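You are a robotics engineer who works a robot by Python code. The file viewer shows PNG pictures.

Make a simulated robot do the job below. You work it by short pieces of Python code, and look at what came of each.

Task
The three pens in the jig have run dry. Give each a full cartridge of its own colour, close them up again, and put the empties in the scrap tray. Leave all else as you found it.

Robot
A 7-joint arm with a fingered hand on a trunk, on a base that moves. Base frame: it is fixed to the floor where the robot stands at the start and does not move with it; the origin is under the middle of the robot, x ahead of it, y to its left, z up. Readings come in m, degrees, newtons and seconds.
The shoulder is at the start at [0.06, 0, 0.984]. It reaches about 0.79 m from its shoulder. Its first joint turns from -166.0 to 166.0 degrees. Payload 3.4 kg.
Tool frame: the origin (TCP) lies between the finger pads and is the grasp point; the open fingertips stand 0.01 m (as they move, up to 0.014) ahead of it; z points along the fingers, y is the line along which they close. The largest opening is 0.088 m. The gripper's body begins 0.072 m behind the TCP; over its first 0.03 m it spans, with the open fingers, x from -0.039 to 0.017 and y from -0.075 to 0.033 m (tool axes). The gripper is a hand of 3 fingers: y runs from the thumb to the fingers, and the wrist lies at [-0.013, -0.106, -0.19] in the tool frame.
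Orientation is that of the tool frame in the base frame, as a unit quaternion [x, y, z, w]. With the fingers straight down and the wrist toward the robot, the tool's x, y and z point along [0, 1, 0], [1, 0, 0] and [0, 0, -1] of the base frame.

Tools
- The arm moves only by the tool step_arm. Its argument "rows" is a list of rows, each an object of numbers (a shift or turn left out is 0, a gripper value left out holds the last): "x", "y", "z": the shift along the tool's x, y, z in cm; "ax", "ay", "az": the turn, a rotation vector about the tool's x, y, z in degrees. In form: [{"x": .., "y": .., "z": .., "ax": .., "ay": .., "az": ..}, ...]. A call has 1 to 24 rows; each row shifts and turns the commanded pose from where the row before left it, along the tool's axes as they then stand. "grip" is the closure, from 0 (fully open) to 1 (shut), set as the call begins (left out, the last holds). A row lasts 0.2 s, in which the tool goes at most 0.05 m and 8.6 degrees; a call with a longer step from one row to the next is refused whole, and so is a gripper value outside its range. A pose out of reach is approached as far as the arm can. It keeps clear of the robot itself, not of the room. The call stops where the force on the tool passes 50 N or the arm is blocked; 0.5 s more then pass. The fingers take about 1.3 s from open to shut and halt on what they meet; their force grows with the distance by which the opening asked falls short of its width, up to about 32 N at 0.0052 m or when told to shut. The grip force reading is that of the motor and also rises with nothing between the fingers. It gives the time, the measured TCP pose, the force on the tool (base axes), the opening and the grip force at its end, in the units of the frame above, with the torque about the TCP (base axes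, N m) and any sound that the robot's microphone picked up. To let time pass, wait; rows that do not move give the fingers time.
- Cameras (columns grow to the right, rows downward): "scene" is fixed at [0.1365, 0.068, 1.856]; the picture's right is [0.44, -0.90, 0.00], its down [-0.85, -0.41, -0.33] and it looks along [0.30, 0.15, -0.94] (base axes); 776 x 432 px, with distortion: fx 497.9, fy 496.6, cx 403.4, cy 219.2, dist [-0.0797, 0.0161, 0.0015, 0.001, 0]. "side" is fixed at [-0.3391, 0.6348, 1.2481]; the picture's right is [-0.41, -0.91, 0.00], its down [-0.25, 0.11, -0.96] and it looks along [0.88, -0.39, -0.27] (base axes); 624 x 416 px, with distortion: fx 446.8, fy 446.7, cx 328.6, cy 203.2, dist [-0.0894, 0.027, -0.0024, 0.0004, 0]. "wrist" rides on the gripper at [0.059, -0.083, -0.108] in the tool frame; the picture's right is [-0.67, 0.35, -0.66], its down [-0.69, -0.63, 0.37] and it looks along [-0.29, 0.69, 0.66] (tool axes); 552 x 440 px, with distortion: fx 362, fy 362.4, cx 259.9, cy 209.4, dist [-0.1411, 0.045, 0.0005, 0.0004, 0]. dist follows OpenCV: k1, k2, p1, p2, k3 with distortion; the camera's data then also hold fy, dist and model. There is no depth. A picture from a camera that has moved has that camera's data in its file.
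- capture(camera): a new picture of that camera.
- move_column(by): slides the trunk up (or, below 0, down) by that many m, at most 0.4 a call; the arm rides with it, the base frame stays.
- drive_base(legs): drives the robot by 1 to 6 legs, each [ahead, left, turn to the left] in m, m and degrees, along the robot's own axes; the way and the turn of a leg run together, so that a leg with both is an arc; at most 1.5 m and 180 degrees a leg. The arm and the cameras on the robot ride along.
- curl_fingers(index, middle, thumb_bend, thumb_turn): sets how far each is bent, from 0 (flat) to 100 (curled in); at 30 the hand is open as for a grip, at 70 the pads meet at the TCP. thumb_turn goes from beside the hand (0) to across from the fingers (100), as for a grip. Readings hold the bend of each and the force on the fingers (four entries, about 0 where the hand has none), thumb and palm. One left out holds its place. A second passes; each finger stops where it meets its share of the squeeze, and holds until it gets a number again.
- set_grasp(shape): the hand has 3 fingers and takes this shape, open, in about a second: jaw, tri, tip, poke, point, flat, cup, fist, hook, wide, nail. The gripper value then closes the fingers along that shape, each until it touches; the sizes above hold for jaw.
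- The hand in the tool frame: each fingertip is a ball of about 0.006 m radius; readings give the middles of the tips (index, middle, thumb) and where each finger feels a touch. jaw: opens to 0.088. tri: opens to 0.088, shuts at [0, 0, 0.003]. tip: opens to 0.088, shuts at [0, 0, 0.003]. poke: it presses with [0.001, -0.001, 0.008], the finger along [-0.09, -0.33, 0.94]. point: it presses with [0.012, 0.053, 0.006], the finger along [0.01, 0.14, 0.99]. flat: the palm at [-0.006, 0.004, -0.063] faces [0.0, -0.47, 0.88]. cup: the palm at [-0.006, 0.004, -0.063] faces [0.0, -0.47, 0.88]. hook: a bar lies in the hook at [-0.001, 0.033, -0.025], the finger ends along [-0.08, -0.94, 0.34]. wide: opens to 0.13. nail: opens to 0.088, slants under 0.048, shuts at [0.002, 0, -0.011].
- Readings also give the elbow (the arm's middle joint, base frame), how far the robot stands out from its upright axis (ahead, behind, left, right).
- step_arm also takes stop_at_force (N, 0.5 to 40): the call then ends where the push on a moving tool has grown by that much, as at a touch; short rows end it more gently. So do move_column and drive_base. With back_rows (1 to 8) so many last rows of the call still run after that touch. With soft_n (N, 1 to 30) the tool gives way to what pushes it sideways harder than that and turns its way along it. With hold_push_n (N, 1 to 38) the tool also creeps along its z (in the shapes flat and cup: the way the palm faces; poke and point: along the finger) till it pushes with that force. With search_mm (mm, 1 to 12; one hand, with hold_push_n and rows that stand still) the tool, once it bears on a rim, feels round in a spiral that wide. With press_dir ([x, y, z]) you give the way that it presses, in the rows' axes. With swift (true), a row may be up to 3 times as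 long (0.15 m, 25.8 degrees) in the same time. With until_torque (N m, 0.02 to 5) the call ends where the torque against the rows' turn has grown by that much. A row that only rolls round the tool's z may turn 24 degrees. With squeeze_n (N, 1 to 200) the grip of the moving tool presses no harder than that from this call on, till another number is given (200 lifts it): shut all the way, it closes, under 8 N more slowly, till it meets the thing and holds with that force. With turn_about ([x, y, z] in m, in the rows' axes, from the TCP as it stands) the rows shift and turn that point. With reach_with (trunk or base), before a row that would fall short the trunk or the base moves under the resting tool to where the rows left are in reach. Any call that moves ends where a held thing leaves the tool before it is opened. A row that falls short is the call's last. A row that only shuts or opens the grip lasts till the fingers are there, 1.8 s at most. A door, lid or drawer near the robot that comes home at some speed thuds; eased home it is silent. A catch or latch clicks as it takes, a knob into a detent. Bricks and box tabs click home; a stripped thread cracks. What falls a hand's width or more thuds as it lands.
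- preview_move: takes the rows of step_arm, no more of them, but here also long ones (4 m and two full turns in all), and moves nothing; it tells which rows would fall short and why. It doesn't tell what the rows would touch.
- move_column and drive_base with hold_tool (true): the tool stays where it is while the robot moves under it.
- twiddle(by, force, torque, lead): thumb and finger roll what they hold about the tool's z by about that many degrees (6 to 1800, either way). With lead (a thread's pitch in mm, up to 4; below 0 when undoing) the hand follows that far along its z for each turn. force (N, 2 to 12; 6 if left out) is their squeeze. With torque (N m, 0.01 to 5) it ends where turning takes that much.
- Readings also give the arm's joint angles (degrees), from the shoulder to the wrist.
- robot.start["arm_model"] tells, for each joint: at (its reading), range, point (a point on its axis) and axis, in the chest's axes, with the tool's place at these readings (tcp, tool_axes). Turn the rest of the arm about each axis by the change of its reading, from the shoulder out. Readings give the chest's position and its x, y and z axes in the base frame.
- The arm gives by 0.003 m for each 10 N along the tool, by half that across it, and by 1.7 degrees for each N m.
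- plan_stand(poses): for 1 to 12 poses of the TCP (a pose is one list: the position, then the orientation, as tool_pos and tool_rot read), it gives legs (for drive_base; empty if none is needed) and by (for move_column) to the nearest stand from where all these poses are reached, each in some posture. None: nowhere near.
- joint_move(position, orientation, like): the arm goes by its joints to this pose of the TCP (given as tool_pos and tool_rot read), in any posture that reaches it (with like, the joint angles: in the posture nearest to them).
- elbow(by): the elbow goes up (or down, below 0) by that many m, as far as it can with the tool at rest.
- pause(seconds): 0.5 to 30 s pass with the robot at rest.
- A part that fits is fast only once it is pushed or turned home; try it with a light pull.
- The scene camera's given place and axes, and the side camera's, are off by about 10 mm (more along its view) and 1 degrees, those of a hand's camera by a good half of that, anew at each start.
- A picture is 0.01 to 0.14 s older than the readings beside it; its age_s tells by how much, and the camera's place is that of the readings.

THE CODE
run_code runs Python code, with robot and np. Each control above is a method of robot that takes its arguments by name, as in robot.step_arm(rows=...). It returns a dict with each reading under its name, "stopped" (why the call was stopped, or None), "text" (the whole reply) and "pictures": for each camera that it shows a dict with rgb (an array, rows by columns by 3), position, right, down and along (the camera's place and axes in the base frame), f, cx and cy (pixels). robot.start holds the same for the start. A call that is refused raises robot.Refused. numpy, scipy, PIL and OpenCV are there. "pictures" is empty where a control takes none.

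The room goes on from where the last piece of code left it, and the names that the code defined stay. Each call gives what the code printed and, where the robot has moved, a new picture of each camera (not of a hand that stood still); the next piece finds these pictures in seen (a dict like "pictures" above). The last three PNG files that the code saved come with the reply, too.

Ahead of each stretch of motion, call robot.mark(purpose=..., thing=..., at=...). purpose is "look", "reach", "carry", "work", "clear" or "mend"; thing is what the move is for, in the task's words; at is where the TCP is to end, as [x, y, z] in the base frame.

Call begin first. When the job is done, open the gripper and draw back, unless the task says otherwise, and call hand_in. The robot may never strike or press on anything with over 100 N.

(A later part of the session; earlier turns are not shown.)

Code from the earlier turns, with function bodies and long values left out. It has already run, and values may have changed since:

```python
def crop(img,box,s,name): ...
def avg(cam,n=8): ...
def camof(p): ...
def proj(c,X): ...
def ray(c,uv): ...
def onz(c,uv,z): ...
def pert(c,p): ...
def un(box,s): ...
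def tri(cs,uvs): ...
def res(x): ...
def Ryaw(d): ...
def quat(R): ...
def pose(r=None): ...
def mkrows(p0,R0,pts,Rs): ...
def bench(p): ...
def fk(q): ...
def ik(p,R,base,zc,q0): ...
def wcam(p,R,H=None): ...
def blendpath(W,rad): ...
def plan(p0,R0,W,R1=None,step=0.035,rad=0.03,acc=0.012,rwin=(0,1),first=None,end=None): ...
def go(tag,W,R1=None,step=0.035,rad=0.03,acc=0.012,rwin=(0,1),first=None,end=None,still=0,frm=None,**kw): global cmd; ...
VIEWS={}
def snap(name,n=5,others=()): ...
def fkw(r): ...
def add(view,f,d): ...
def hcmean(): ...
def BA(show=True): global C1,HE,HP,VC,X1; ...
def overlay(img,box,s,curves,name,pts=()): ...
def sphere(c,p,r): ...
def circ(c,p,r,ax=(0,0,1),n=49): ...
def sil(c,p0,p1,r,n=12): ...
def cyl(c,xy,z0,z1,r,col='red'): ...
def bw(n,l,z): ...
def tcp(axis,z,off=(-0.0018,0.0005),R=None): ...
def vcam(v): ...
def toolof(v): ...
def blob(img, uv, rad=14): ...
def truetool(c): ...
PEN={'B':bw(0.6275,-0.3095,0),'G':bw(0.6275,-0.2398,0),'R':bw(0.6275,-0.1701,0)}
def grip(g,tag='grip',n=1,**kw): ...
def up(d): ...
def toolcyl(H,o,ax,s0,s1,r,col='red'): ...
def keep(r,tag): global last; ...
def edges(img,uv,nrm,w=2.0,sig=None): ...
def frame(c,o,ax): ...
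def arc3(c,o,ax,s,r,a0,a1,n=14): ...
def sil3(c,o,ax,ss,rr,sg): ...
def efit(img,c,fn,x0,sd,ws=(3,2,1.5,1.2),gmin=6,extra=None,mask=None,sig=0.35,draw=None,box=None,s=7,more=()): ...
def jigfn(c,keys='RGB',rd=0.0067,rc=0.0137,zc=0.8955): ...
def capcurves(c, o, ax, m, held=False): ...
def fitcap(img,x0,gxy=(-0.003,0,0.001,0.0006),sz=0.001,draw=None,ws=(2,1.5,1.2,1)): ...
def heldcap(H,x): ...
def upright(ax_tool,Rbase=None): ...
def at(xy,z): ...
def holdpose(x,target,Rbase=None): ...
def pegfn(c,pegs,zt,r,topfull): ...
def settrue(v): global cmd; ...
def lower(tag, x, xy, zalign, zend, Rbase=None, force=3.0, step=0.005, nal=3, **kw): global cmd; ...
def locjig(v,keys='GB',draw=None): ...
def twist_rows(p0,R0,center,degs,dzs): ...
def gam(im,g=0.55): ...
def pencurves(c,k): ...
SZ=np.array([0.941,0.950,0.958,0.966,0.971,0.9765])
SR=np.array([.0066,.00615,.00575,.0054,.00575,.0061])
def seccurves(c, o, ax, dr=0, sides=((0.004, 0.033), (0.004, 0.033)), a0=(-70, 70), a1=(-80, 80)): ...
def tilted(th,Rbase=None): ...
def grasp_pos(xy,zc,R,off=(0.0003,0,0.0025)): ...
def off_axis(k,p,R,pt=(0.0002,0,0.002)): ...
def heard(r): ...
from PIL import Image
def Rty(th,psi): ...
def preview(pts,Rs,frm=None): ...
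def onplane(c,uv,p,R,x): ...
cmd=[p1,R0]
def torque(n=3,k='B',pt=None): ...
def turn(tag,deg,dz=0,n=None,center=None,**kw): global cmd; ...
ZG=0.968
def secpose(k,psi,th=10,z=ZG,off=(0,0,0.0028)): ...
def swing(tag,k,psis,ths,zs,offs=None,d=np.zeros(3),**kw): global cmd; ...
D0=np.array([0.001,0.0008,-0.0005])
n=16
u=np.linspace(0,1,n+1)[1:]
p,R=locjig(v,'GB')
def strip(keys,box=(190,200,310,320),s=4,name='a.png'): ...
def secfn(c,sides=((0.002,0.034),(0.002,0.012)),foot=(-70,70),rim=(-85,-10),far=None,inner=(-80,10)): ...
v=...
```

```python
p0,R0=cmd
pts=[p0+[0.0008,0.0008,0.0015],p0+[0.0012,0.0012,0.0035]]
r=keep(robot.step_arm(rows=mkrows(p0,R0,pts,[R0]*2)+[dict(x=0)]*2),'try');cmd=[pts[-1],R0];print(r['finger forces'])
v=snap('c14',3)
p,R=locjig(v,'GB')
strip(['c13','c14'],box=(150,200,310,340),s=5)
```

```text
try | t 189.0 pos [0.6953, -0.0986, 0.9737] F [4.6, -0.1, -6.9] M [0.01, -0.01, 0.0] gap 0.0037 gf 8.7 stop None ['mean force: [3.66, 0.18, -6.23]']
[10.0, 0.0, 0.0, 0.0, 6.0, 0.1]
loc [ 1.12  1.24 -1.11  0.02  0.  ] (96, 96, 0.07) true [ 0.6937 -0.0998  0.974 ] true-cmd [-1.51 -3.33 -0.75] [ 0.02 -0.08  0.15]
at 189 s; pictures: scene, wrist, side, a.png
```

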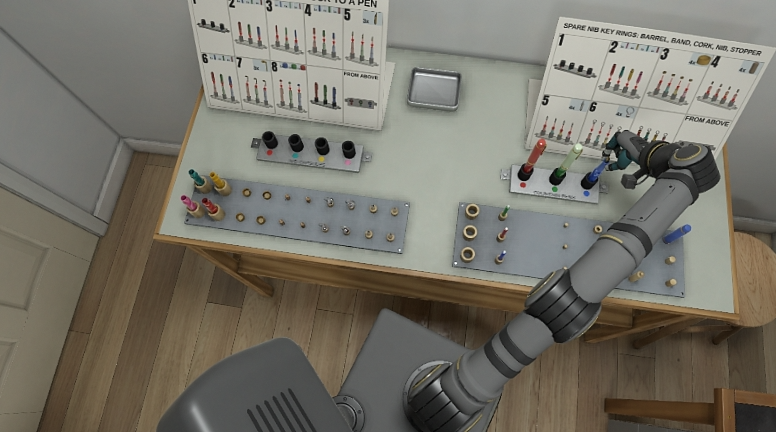

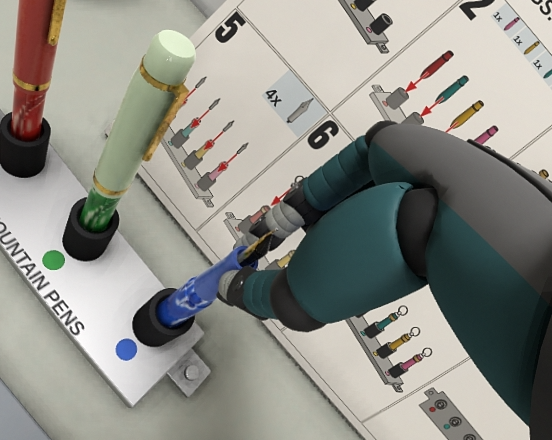

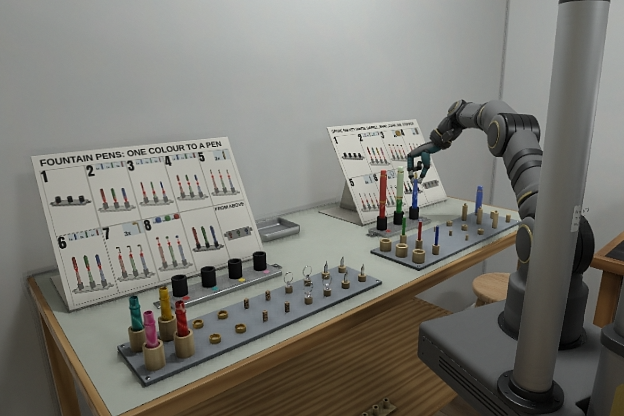

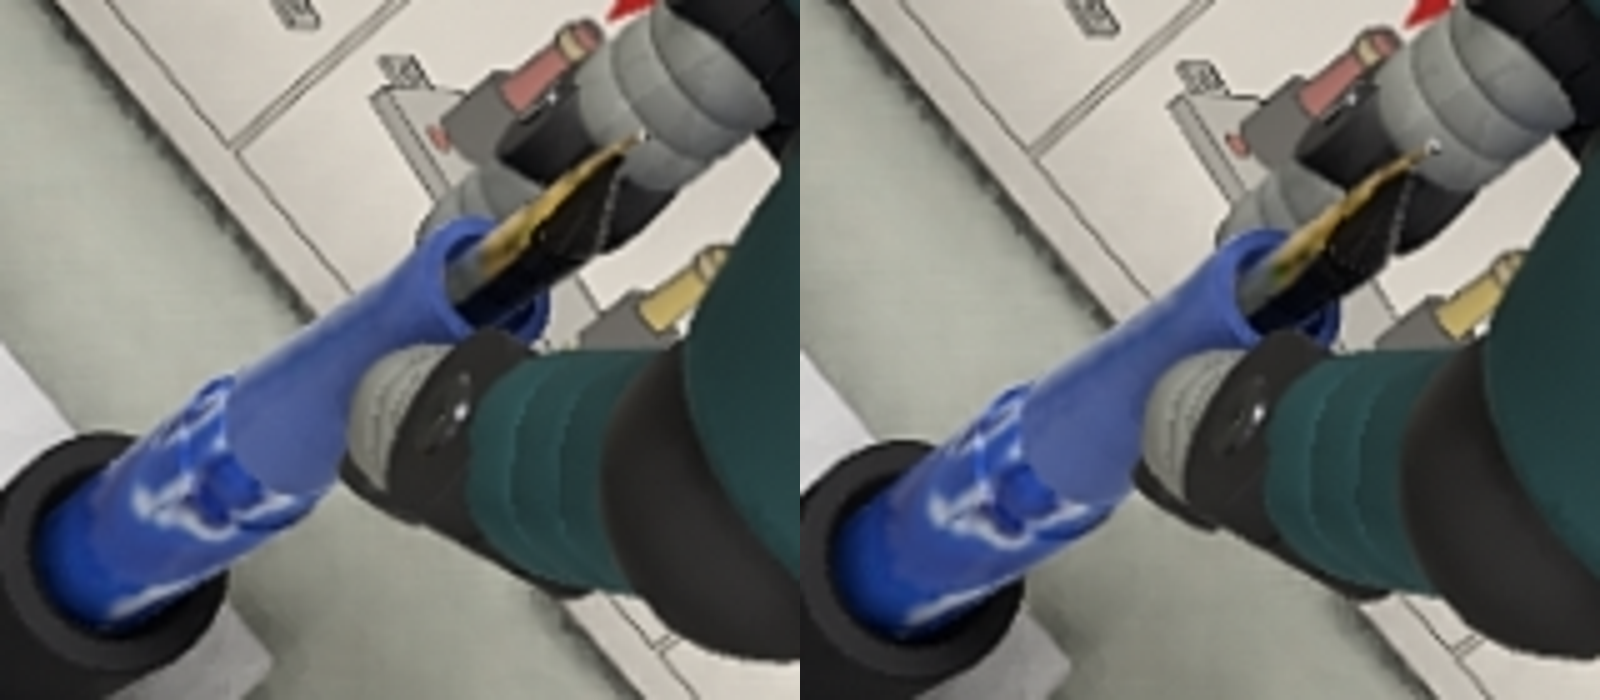

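```python
def ease(n):
    w=np.ones(n);w[0]=w[-1]=0.55;return np.cumsum(w)/w.sum()
def wind(k,a0,a1,z,n=11,g=0.68,d=None,th=10):
    d=D0 if d is None else d
    u=np.r_[0,ease(n)]
    o0=cmd[0]-secpose(k,a0,th,z)[0]-d
    return swing('wind',k,a0+(a1-a0)*u,np.full(n+1,th),np.full(n+1,z),offs=[o0*f for f in ([0.5,0.1]+[0]*(n-1))],d=d,grip=g,swift=True)
def stroke(k,a0,a1,z,dz,n=16,sq=9,d=None,th=10,pre=3,dend=np.zeros(3),**kw):
    d=D0 if d is None else d
    u=np.r_[np.zeros(pre),np.linspace(0,1,n+1)[1:]]
    return swing('stroke',k,a0+(a1-a0)*u,np.full(len(u),th),z+dz*u,d=d,offs=[dend*a for a in u],grip=1,squeeze_n=sq,**kw)
robot.mark(purpose='work',thing='blue pen section',at=secpose('B',15)[0].round(4).tolist())
r=wind('B',15,-115,ZG)
v=snap('c15',2);p,R=locjig(v,'B');print('off tool',(R.T@(at(PEN['B'],ZG)-p)*1000).round(1))
r=stroke('B',-115,15,ZG,0.003,dend=np.array([0.001,0.0015,0]))
v=snap('c16',3);p,R=locjig(v,'GB');print('off tool',(R.T@(at(PEN['B'],ZG)-p)*1000).round(1))
strip(['c15','c16'],box=(150,200,310,340),s=5)
```

```text
wind | t 192.0 pos [0.6925, -0.0987, 0.9718] F [-1.1, 0.1, 0.1] M [0.0, 0.0, 0.02] gap 0.0287 gf 0.0 stop None []
   err [-0.8 -1.5  1.5] [-0.2  0.1 -0.4] q [-23.8, 51.0, -50.2, 52.0, -0.1, 78.0, 91.2] tips [[-0.0005, 0.0208, 0.0039], [0.0, -0.0207, 0.0026]] ff [0.0, 0.0, 0.0, 0.0, 0.1, 0.0]
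loc [1.5  1.54 0.1  0.04 0.05] (45, 48, 0.11) true [ 0.6916 -0.0996  0.9721] true-cmd [-1.65 -2.45  1.81] [-0.33 -0.06 -0.22]
off tool [ 0.2 -1.7  4.2]
stroke | t 197.3 pos [0.6935, -0.0974, 0.973] F [2.6, 2.9, -3.7] M [-0.01, 0.01, -0.02] gap 0.0091 gf 9.2 stop None []
   err [-1.5 -1.3 -0.3] [-0.  -0.2 -0.3] q [23.9, 45.5, 4.3, 47.8, 33.2, 73.0, -57.0] tips [[0.0007, 0.009, 0.0027], [-0.0001, -0.0112, 0.0017]] ff [9.5, 0.0, 0.0, 0.0, 6.4, 0.0]
loc [ 0.18  2.04 -0.14  0.03 -0.  ] (96, 96, 0.08) true [ 0.6931 -0.099   0.9737] true-cmd [-1.94 -2.86  0.48] [-0.11 -0.17 -0.07]
off tool [-0.   0.2  5.8]
at 197 s; pictures: scene, wrist, side, a.png
```

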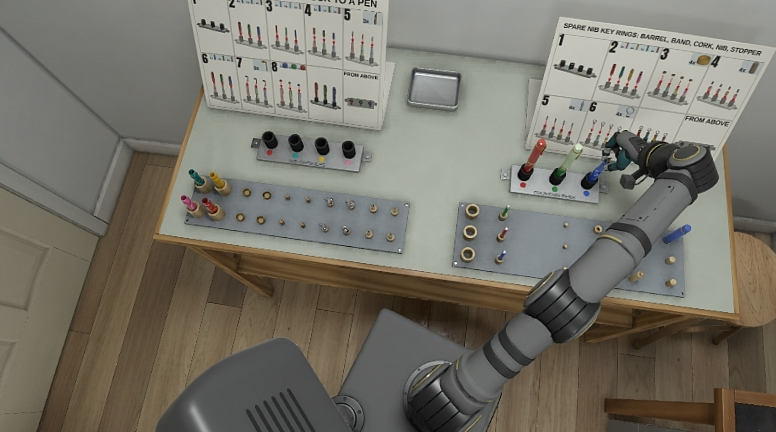

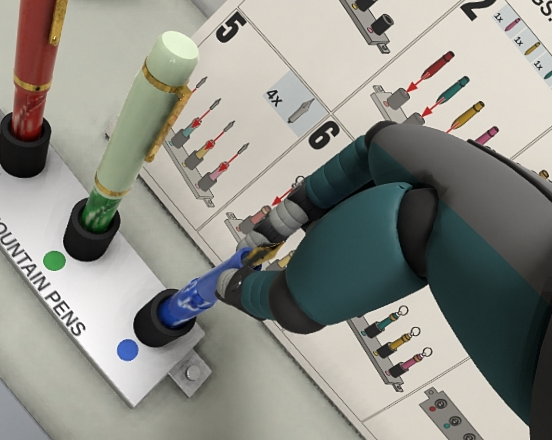

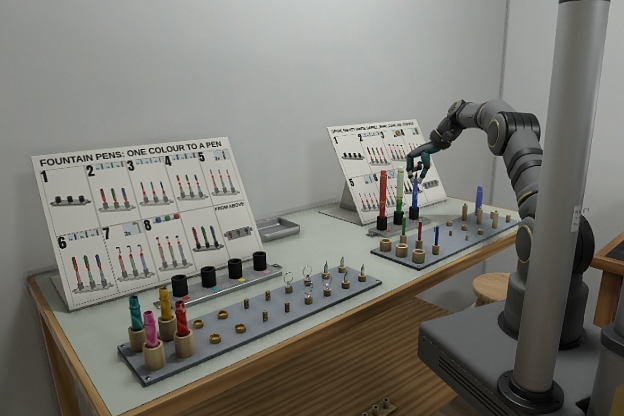

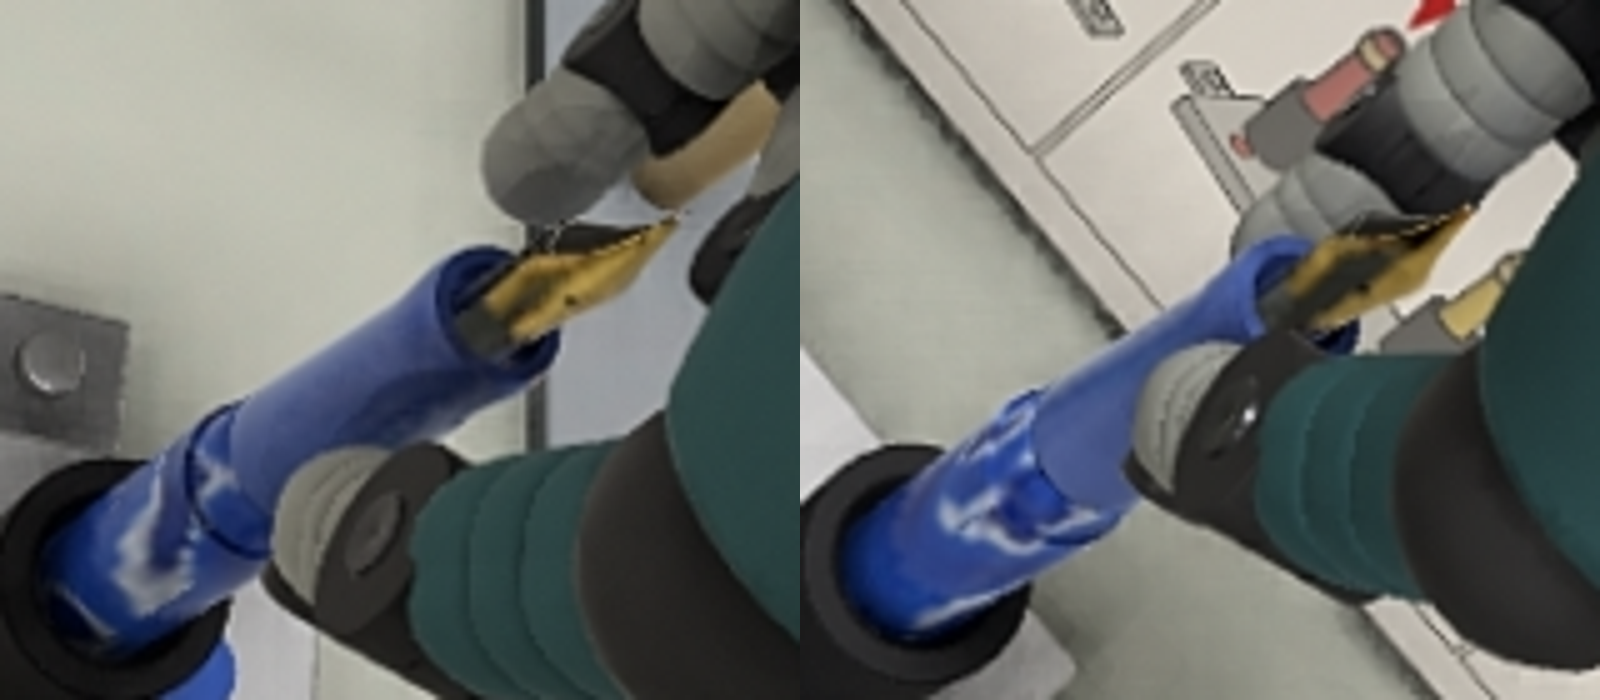

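```python
D0=np.array([0.0015,0.0016,-0.0008])
r=wind('B',15,-115,ZG+0.0003)
v=snap('c17',2);p,R=locjig(v,'B');print('off tool',(R.T@(at(PEN['B'],ZG)-p)*1000).round(1))
r=stroke('B',-115,15,ZG+0.0003,0.0025,dend=np.array([0.0012,0.001,0]))
v=snap('c18',3);p,R=locjig(v,'GB');print('off tool',(R.T@(at(PEN['B'],ZG)-p)*1000).round(1))
strip(['c17','c18'],box=(150,200,310,340),s=5)
```

```text
wind | t 200.2 pos [0.6909, -0.0983, 0.9725] F [0.2, -0.3, 0.4] M [0.01, -0.03, -0.02] gap 0.0284 gf 0.1 stop None []
   err [-2.9 -1.9  2.2] [-0.3  0.2 -0.3] q [-23.9, 50.8, -50.0, 52.2, -0.5, 78.2, 91.3] tips [[-0.0002, 0.0201, 0.0037], [0.0004, -0.02, 0.002]] ff [0.0, 0.0, 0.0, 0.0, 0.0, 0.0]
loc [ 1.28  1.54 -0.06  0.03  0.03] (44, 48, 0.09) true [ 0.6905 -0.0997  0.9719] true-cmd [-3.25 -3.28  1.64] [-0.32  0.17 -0.27]
off tool [ 1.3 -1.9  4.2]
stroke | t 205.6 pos [0.6951, -0.0988, 0.9729] F [3.6, 0.2, -1.1] M [0.03, -0.08, -0.03] gap 0.0045 gf 9.1 stop None []
   err [-0.6 -3.   0.1] [-0.3 -0.2  0. ] q [24.0, 45.8, 4.6, 47.3, 32.8, 73.2, -56.9] tips [[-0.0001, 0.0085, 0.0037], [0.0004, -0.0094, 0.0023]] ff [10.5, 0.1, 0.0, 0.1, 6.9, 0.1]
loc [ 1.43  0.46  0.56  0.02 -0.01] (96, 96, 0.11) true [ 0.6934 -0.0996  0.9737] true-cmd [-2.32 -3.76  0.97] [-0.32 -0.38  0.14]
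off tool [0.7 0.3 5.9]
at 206 s; pictures: scene, wrist, side, a.png
```

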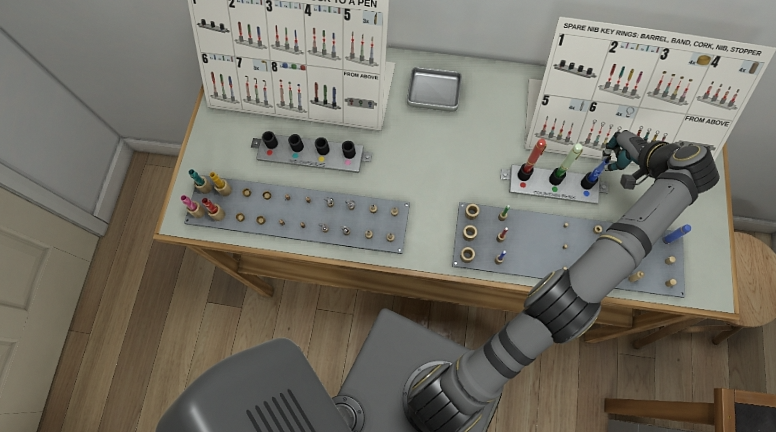

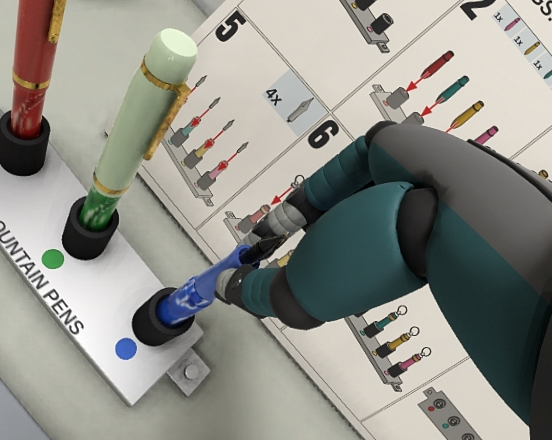

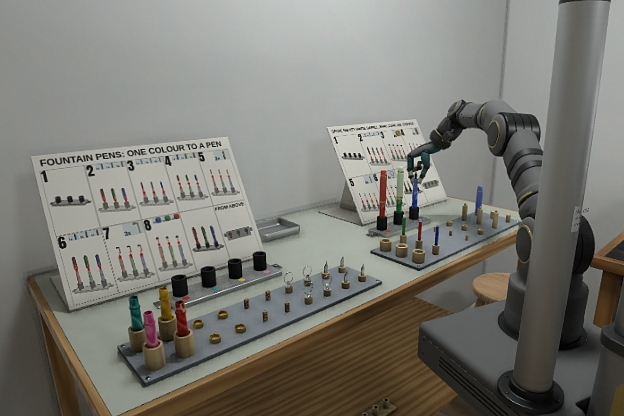

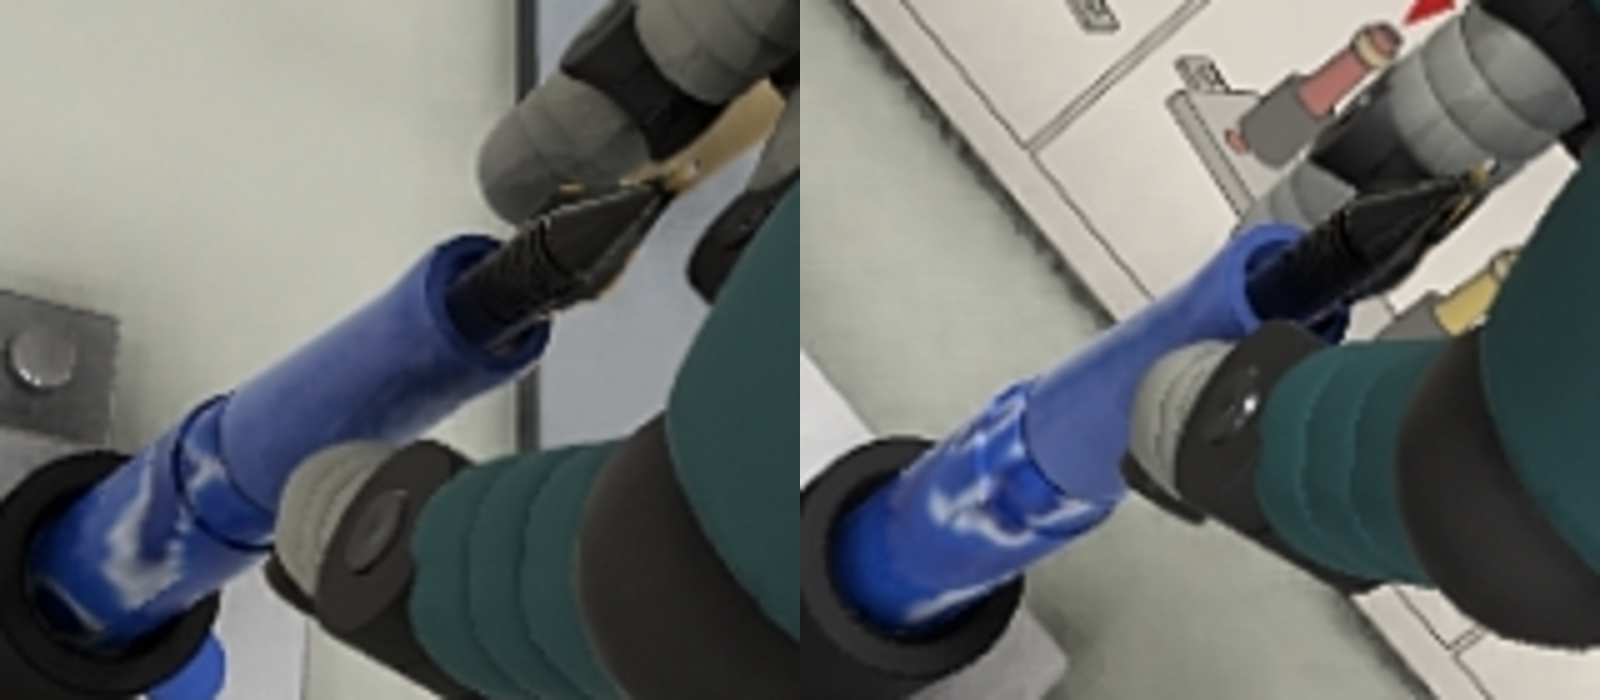

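```python
def trypull(dz=0.003,**kw):
    global cmd
    p0,R0=cmd;pts=[p0+[0,0,dz/2],p0+[0,0,dz]]
    r=keep(robot.step_arm(rows=mkrows(p0,R0,pts,[R0]*2)+[dict(x=0)]*2,**kw),'try');cmd=[pts[-1],R0];print(r['finger forces']);return r
def meanF(r):
    l=[l for l in r['text'].split('\n') if l.startswith('mean force')]
    return np.array(eval(l[0].split(':')[1])) if l else np.array(r['wrist_force'])
r=trypull(0.0025)
v=snap('c19',3);p,R=locjig(v,'GB')
strip(['c18','c19'],box=(150,200,310,340),s=5)
```

```text
try | t 206.5 pos [0.6946, -0.0983, 0.9734] F [3.7, -0.3, -4.5] M [-0.03, -0.05, -0.02] gap 0.0045 gf 9.2 stop None ['mean force: [3.36, -0.69, -4.57]']
[10.5, 0.0, 0.0, 0.0, 7.4, 0.0]
loc [ 0.42  1.27 -0.42  0.01 -0.01] (96, 96, 0.05) true [ 0.6934 -0.0996  0.9744] true-cmd [-2.35 -3.75 -0.89] [-0.31 -0.29 -0.05]
at 207 s; pictures: scene, wrist, side, a.png
```

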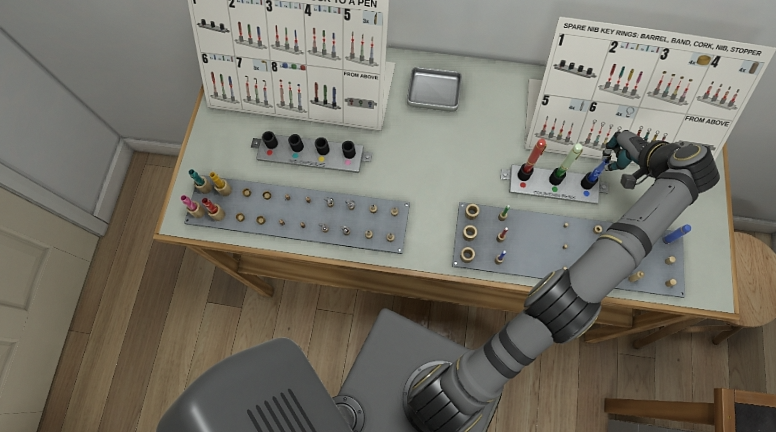

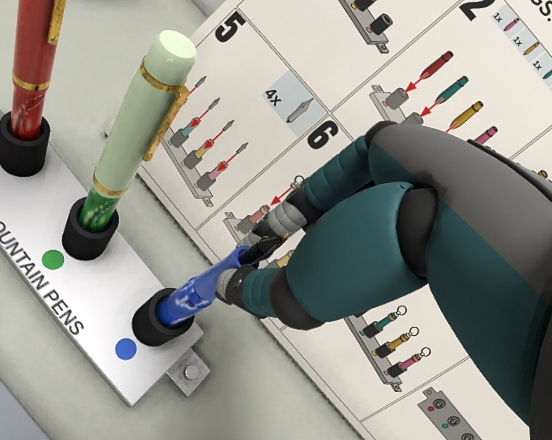

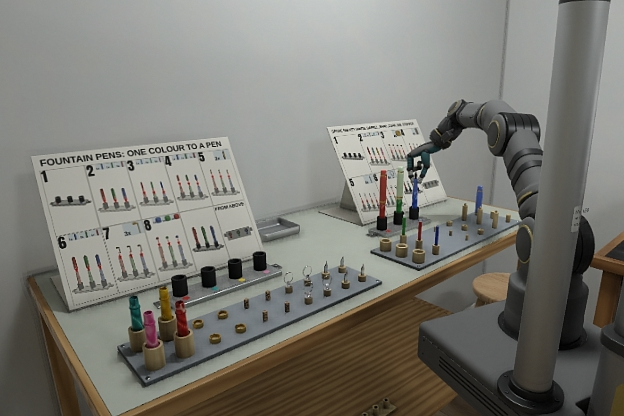

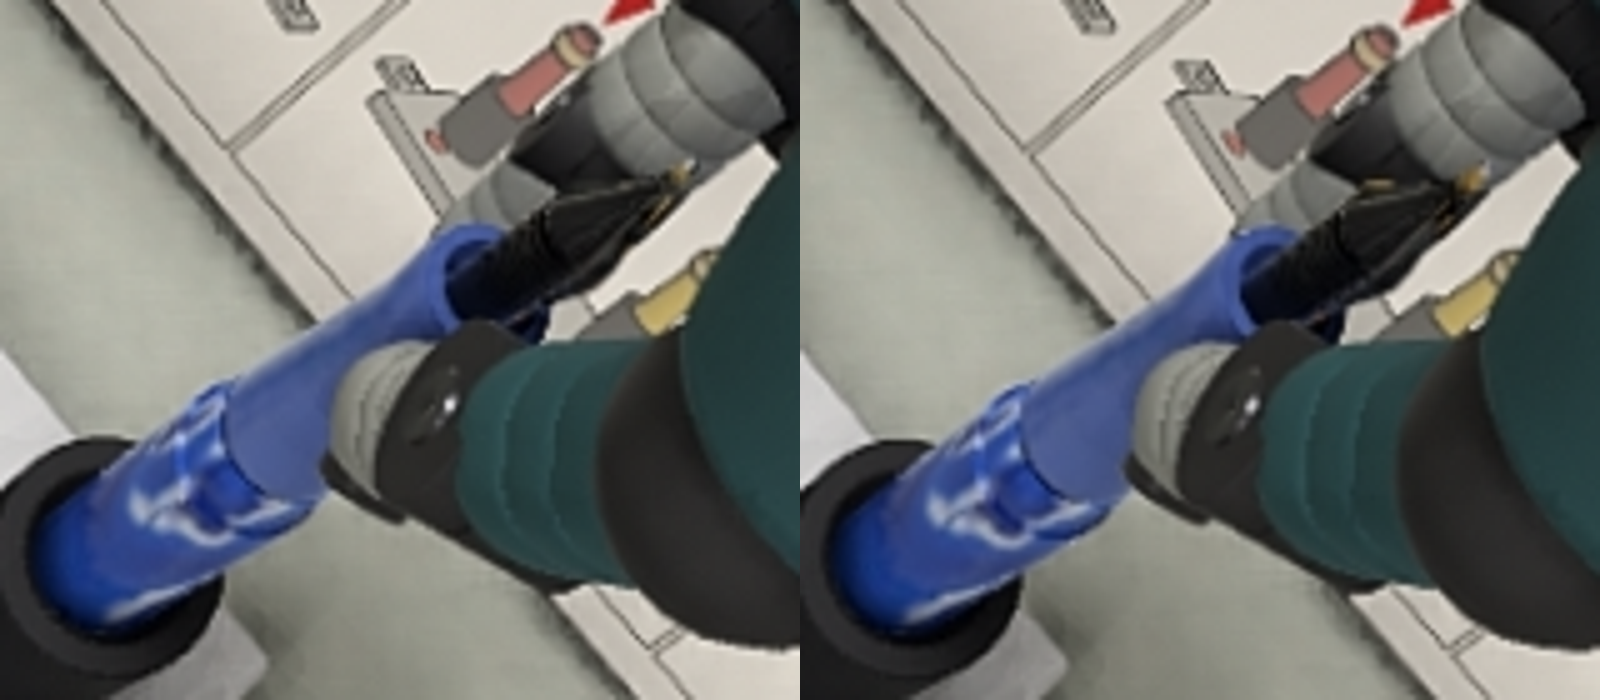

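```python
D0=np.array([0.0027,0.0028,-0.001])
def ustroke(k,a0,a1,z,n=16,sq=9,pull=0.004,dend=np.zeros(3),pre=3,th=10):
    u=np.r_[np.zeros(pre),np.linspace(0,1,n+1)[1:],1,1,1]
    zz=z+0.0006*u;zz[-5:]+=pull*np.array([0.3,0.7,1,1,1])
    return swing('stroke',k,a0+(a1-a0)*u,np.full(len(u),th),zz,d=D0,offs=[dend*a for a in u],grip=1,squeeze_n=sq)
z=ZG+0.0008
r=wind('B',15,-115,z)
v=snap('c20',2);p,R=locjig(v,'B');print('off tool',(R.T@(at(PEN['B'],ZG)-p)*1000).round(1))
r=ustroke('B',-115,15,z,dend=np.array([0.0008,0,0]))
v=snap('c21',3);p,R=locjig(v,'GB');print('off tool',(R.T@(at(PEN['B'],ZG)-p)*1000).round(1))
strip(['c20','c21'],box=(150,200,310,340),s=5)
```

```text
wind | t 209.4 pos [0.6935, -0.0966, 0.9714] F [0.1, -0.3, -0.4] M [-0.03, -0.02, 0.0] gap 0.0289 gf 0.0 stop None []
   err [-1.5 -1.4  0.8] [-0.1 -0.  -0.3] q [-23.8, 51.3, -50.2, 51.5, 0.1, 78.4, 91.4] tips [[0.0008, 0.0202, 0.0044], [0.0004, -0.0208, 0.0017]] ff [0.0, 0.0, 0.0, 0.0, 0.0, 0.0]
loc [1.87 1.78 0.09 0.02 0.05] (46, 48, 0.12) true [ 0.6925 -0.0979  0.9712] true-cmd [-2.49 -2.76  0.67] [-0.28 -0.02 -0.36]
off tool [-0.3  0.   3.2]
stroke | t 214.9 pos [0.6954, -0.0975, 0.9726] F [0.2, 2.3, -4.6] M [0.01, -0.02, -0.04] gap 0.0048 gf 8.8 stop None ['mean force: [1.02, 1.81, -5.62]']
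   err [-1.1 -1.9 -2.6] [-0.3  0.1 -0.3] q [23.9, 45.6, 4.7, 47.7, 32.6, 73.0, -56.6] tips [[0.001, 0.0089, 0.0037], [-0.0001, -0.0109, 0.0017]] ff [9.4, 0.0, 0.0, 0.0, 7.5, 0.1]
loc [ 0.93  0.87 -0.53  0.01 -0.01] (96, 96, 0.08) true [ 0.6933 -0.0983  0.9735] true-cmd [-3.19 -2.65 -1.62] [-0.31 -0.01 -0.18]
off tool [-0.4 -0.3  5.5]
at 215 s; pictures: scene, wrist, side, a.png
```

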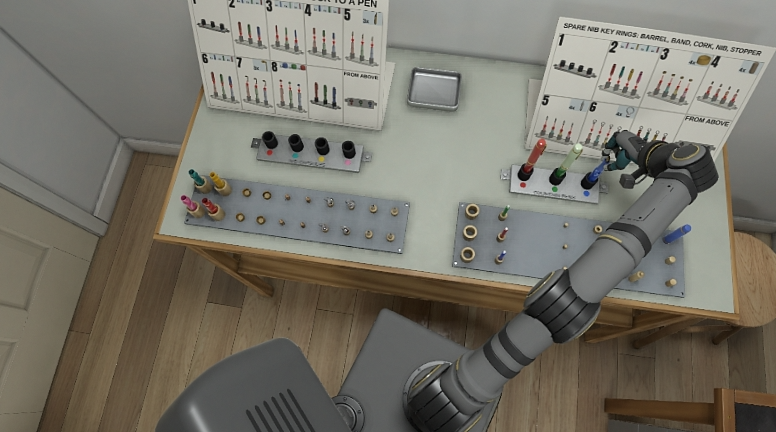

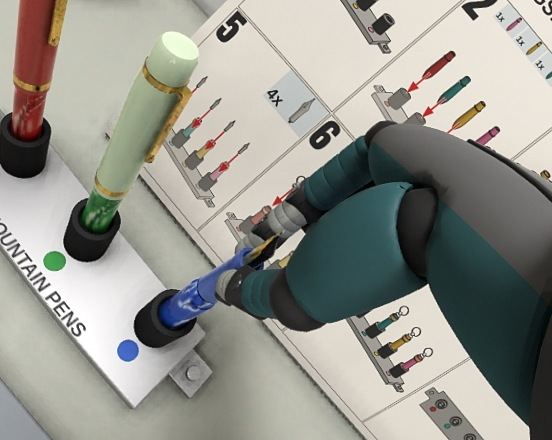

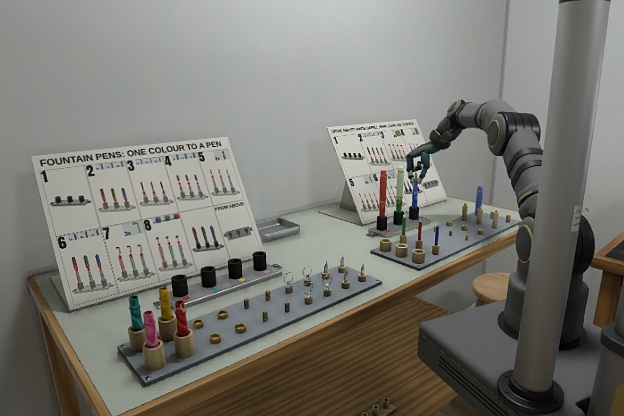

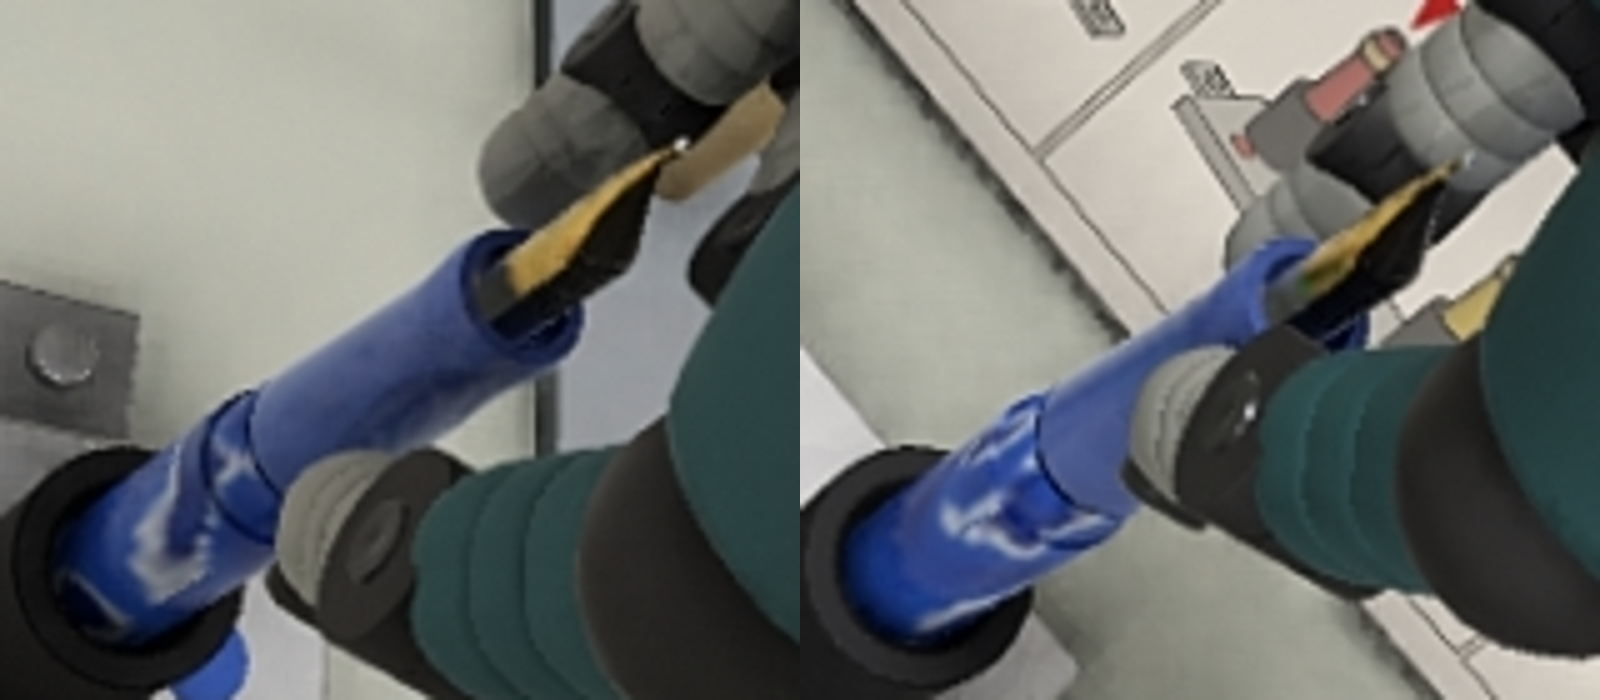

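```python
NS=4
for i in range(3):
    z+=0.0003
    r=wind('B',15,-115,z)
    v=snap('c22',1)
    r=ustroke('B',-115,15,z,dend=np.array([0.0008,0,0]));NS+=1
    if r['stopped'] or meanF(r)[2]>-3.0 or 'heard' in r['text']: break
print(NS)
v=snap('c23',3);p,R=locjig(v,'GB');print('off tool',(R.T@(at(PEN['B'],ZG)-p)*1000).round(1))
strip(['c22','c23'],box=(150,200,310,340),s=5)
```

```text
wind | t 217.8 pos [0.6936, -0.0977, 0.9711] F [0.5, -0.1, -0.3] M [0.03, -0.03, 0.0] gap 0.0294 gf 0.0 stop None []
   err [-1.4 -2.5  0.2] [ 0.  -0.3 -0.3] q [-23.3, 50.9, -49.0, 51.4, -0.8, 78.4, 91.9] tips [[0.0003, 0.0211, 0.0028], [-0.0005, -0.0211, 0.0032]] ff [0.0, 0.0, 0.1, 0.0, 0.1, 0.1]
stroke | t 223.2 pos [0.6948, -0.0979, 0.9732] F [-4.0, 1.4, -5.6] M [0.03, 0.02, -0.03] gap 0.0072 gf 8.4 stop None ['mean force: [-3.18, 2.44, -5.81]']
   err [-1.7 -2.3 -2.3] [-0.4 -0.1 -0.3] q [24.4, 45.7, 5.7, 47.5, 31.9, 72.8, -56.3] tips [[0.001, 0.0087, 0.0029], [0.0019, -0.0097, 0.0027]] ff [6.8, 0.0, 0.1, 0.0, 8.5, 0.0]
wind | t 226.1 pos [0.6936, -0.0968, 0.9724] F [0.0, 0.6, -1.1] M [-0.03, -0.02, -0.02] gap 0.0305 gf 0.1 stop None []
   err [-1.4 -1.6  1.2] [-0.2 -0.2 -0.5] q [-23.3, 50.5, -48.3, 51.9, -1.8, 78.0, 92.5] tips [[0.0, 0.0193, 0.0037], [0.0006, -0.0206, 0.0015]] ff [0.0, 0.2, 0.1, 0.1, 0.0, 0.1]
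stroke | t 231.7 pos [0.6958, -0.0985, 0.9723] F [-1.9, 1.2, -5.3] M [0.02, -0.03, 0.0] gap 0.0103 gf 9.0 stop None ['mean force: [-1.38, 1.94, -5.36]']
   err [-0.7 -2.9 -3.5] [ 0.1  0.1 -0.2] q [24.8, 46.7, 6.6, 46.0, 31.3, 73.5, -55.8] tips [[0.0007, 0.0085, 0.0022], [0.0015, -0.0111, 0.002]] ff [6.5, 0.0, 0.0, 0.0, 6.8, 0.1]
wind | t 234.6 pos [0.6949, -0.0973, 0.9716] F [-0.9, 0.7, 1.0] M [0.01, 0.04, 0.0] gap 0.0294 gf 0.1 stop None []
   err [-0.1 -2.1  0.1] [-0.2 -0.2 -0.7] q [-22.7, 50.9, -48.1, 50.8, -1.6, 78.7, 92.3] tips [[0.0011, 0.0201, 0.0032], [-0.0002, -0.0211, 0.0024]] ff [0.0, 0.0, 0.0, 0.0, 0.1, 0.1]
stroke | t 240.0 pos [0.6952, -0.0966, 0.9727] F [-1.4, 2.5, -5.0] M [0.01, 0.0, -0.03] gap 0.0077 gf 8.7 stop None ['mean force: [-2.11, 2.91, -4.78]']
   err [-1.3 -1.  -3.4] [-0.1  0.1 -0. ] q [24.7, 45.9, 6.4, 47.2, 31.4, 73.0, -56.1] tips [[0.0004, 0.0083, 0.0025], [0.001, -0.0113, 0.0019]] ff [8.5, 0.1, 0.1, 0.0, 7.8, 0.0]
7
loc [ 1.61  0.57  0.25  0.03 -0.01] (96, 96, 0.07) true [ 0.6932 -0.0978  0.9733] true-cmd [-3.35 -2.12 -2.79] [-0.1  -0.12 -0.17]
off tool [-0.9 -0.5  5.2]
at 240 s; pictures: scene, wrist, side, a.png
```

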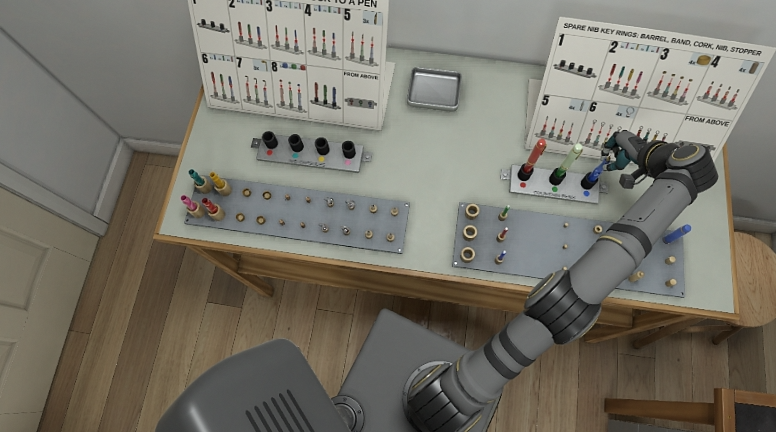

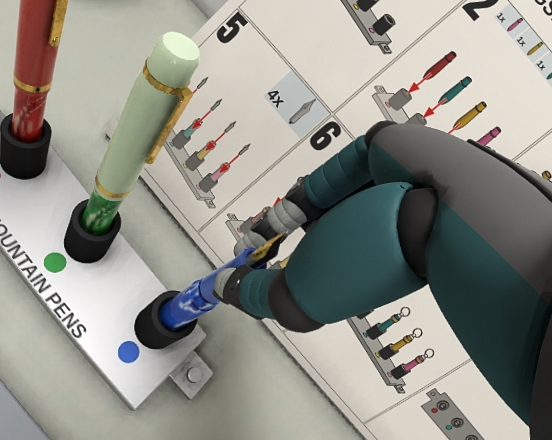

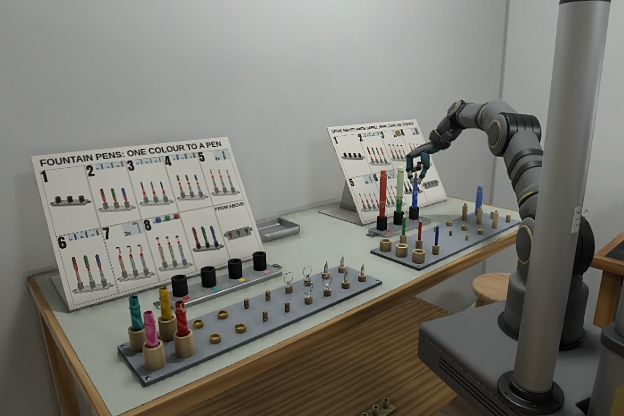

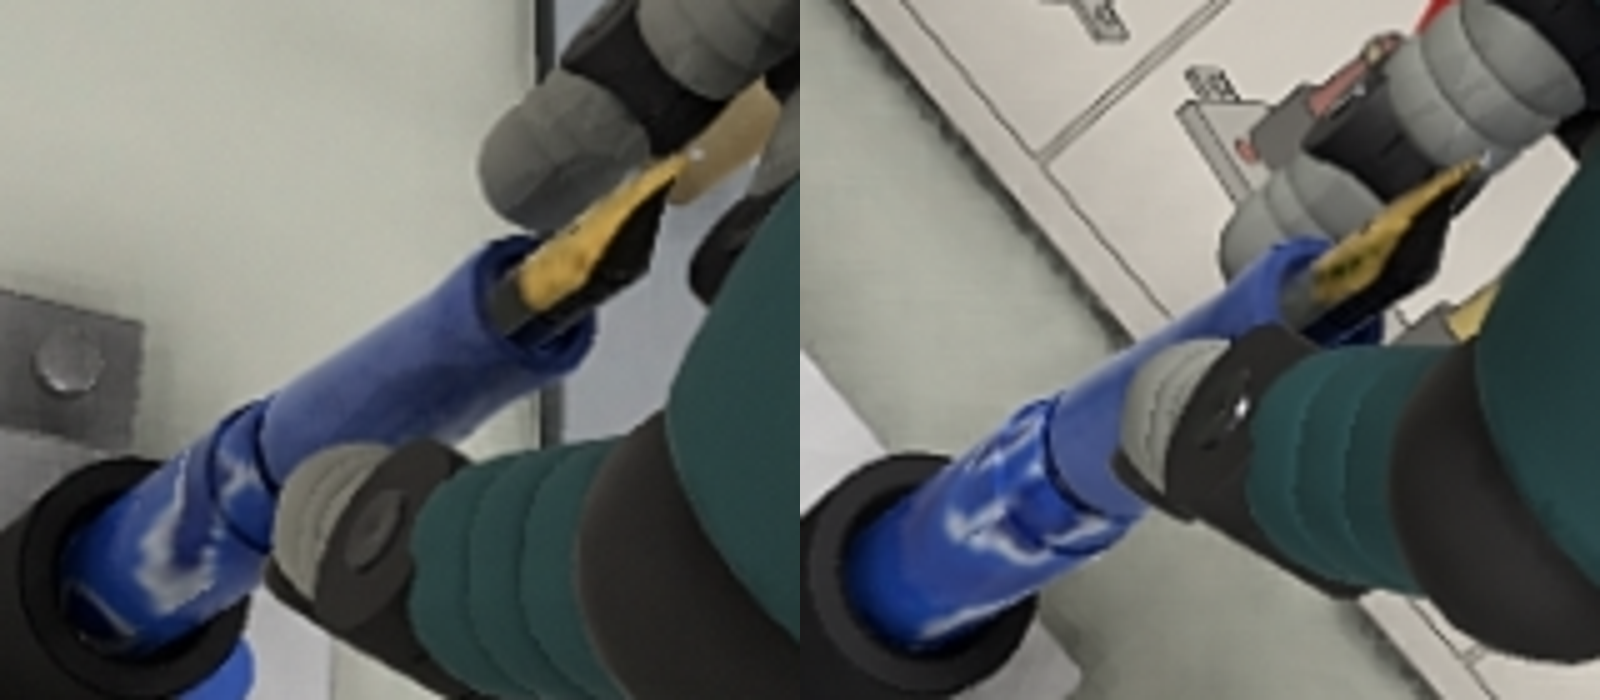

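```python
def secpose(k,psi,th=10,z=ZG,off=(0.0008,0,0.0028)):
    R=Rty(th,psi);return grasp_pos(PEN[k],z,R,off),R
D0=np.array([0.0024,0.0023,-0.001])
for i in range(2):
    z+=0.0003
    r=wind('B',15,-115,z)
    v=snap('c24',1)
    r=ustroke('B',-115,15,z,dend=np.array([0.0008,0,0]));NS+=1
    if r['stopped'] or meanF(r)[2]>-3.0 or 'heard' in r['text']: break
print(NS)
v=snap('c25',3);p,R=locjig(v,'GB');print('off tool',(R.T@(at(PEN['B'],ZG)-p)*1000).round(1))
strip(['c24','c25'],box=(150,200,310,340),s=5)
```

```text
wind | t 242.9 pos [0.6918, -0.098, 0.9707] F [0.1, -1.1, -0.1] M [-0.01, 0.02, 0.02] gap 0.029 gf 0.1 stop None []
   err [-2.1 -2.4 -0.9] [-0.5 -0.1 -0.6] q [-23.4, 50.7, -48.6, 52.1, -1.8, 78.0, 92.4] tips [[0.0, 0.0193, 0.0025], [0.0003, -0.0205, 0.0022]] ff [0.0, 0.0, 0.0, 0.0, 0.1, 0.1]
stroke | t 248.8 pos [0.6955, -0.0986, 0.9741] F [2.0, 1.3, -3.6] M [-0.01, 0.0, 0.0] gap 0.0074 gf 9.4 stop None ['mean force: [1.83, 1.39, -4.5]']
   err [-1.2 -1.8 -2.1] [-0.3 -0.2 -0.4] q [24.7, 46.0, 6.2, 46.8, 31.4, 72.9, -56.0] tips [[0.0008, 0.0079, 0.0035], [-0.0011, -0.011, 0.002]] ff [7.0, 0.1, 0.1, 0.1, 4.6, 0.0]
wind | t 251.7 pos [0.6933, -0.0986, 0.9719] F [-0.6, -0.1, 0.9] M [-0.04, 0.0, 0.0] gap 0.0285 gf 0.1 stop None []
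   err [-0.6 -3.  -0. ] [-0.2 -0.3 -0.8] q [-23.2, 50.2, -47.9, 52.3, -2.2, 77.8, 92.8] tips [[0.0003, 0.0208, 0.0027], [0.0001, -0.0202, 0.0033]] ff [0.0, 0.1, 0.1, 0.0, 0.1, 0.0]
stroke | t 257.3 pos [0.6956, -0.0995, 0.9731] F [-1.0, 1.8, -5.8] M [0.01, -0.03, 0.05] gap 0.0047 gf 9.0 stop None ['mean force: [-1.49, 2.52, -5.95]']
   err [-1.1 -2.7 -3.4] [-0.5 -0.5 -0.4] q [25.2, 45.7, 7.2, 47.8, 30.9, 72.2, -56.4] tips [[0.0005, 0.009, 0.0042], [0.0018, -0.0103, 0.0029]] ff [9.2, 0.0, 0.0, 0.0, 8.7, 0.0]
9
loc [-0.    0.24  0.21  0.01 -0.  ] (96, 96, 0.05) true [ 0.6943 -0.1001  0.9731] true-cmd [-2.41 -3.26 -3.38] [-0.32 -0.54 -0.23]
off tool [ 1.6 -0.2  5.5]
at 257 s; pictures: scene, wrist, side, a.png
```

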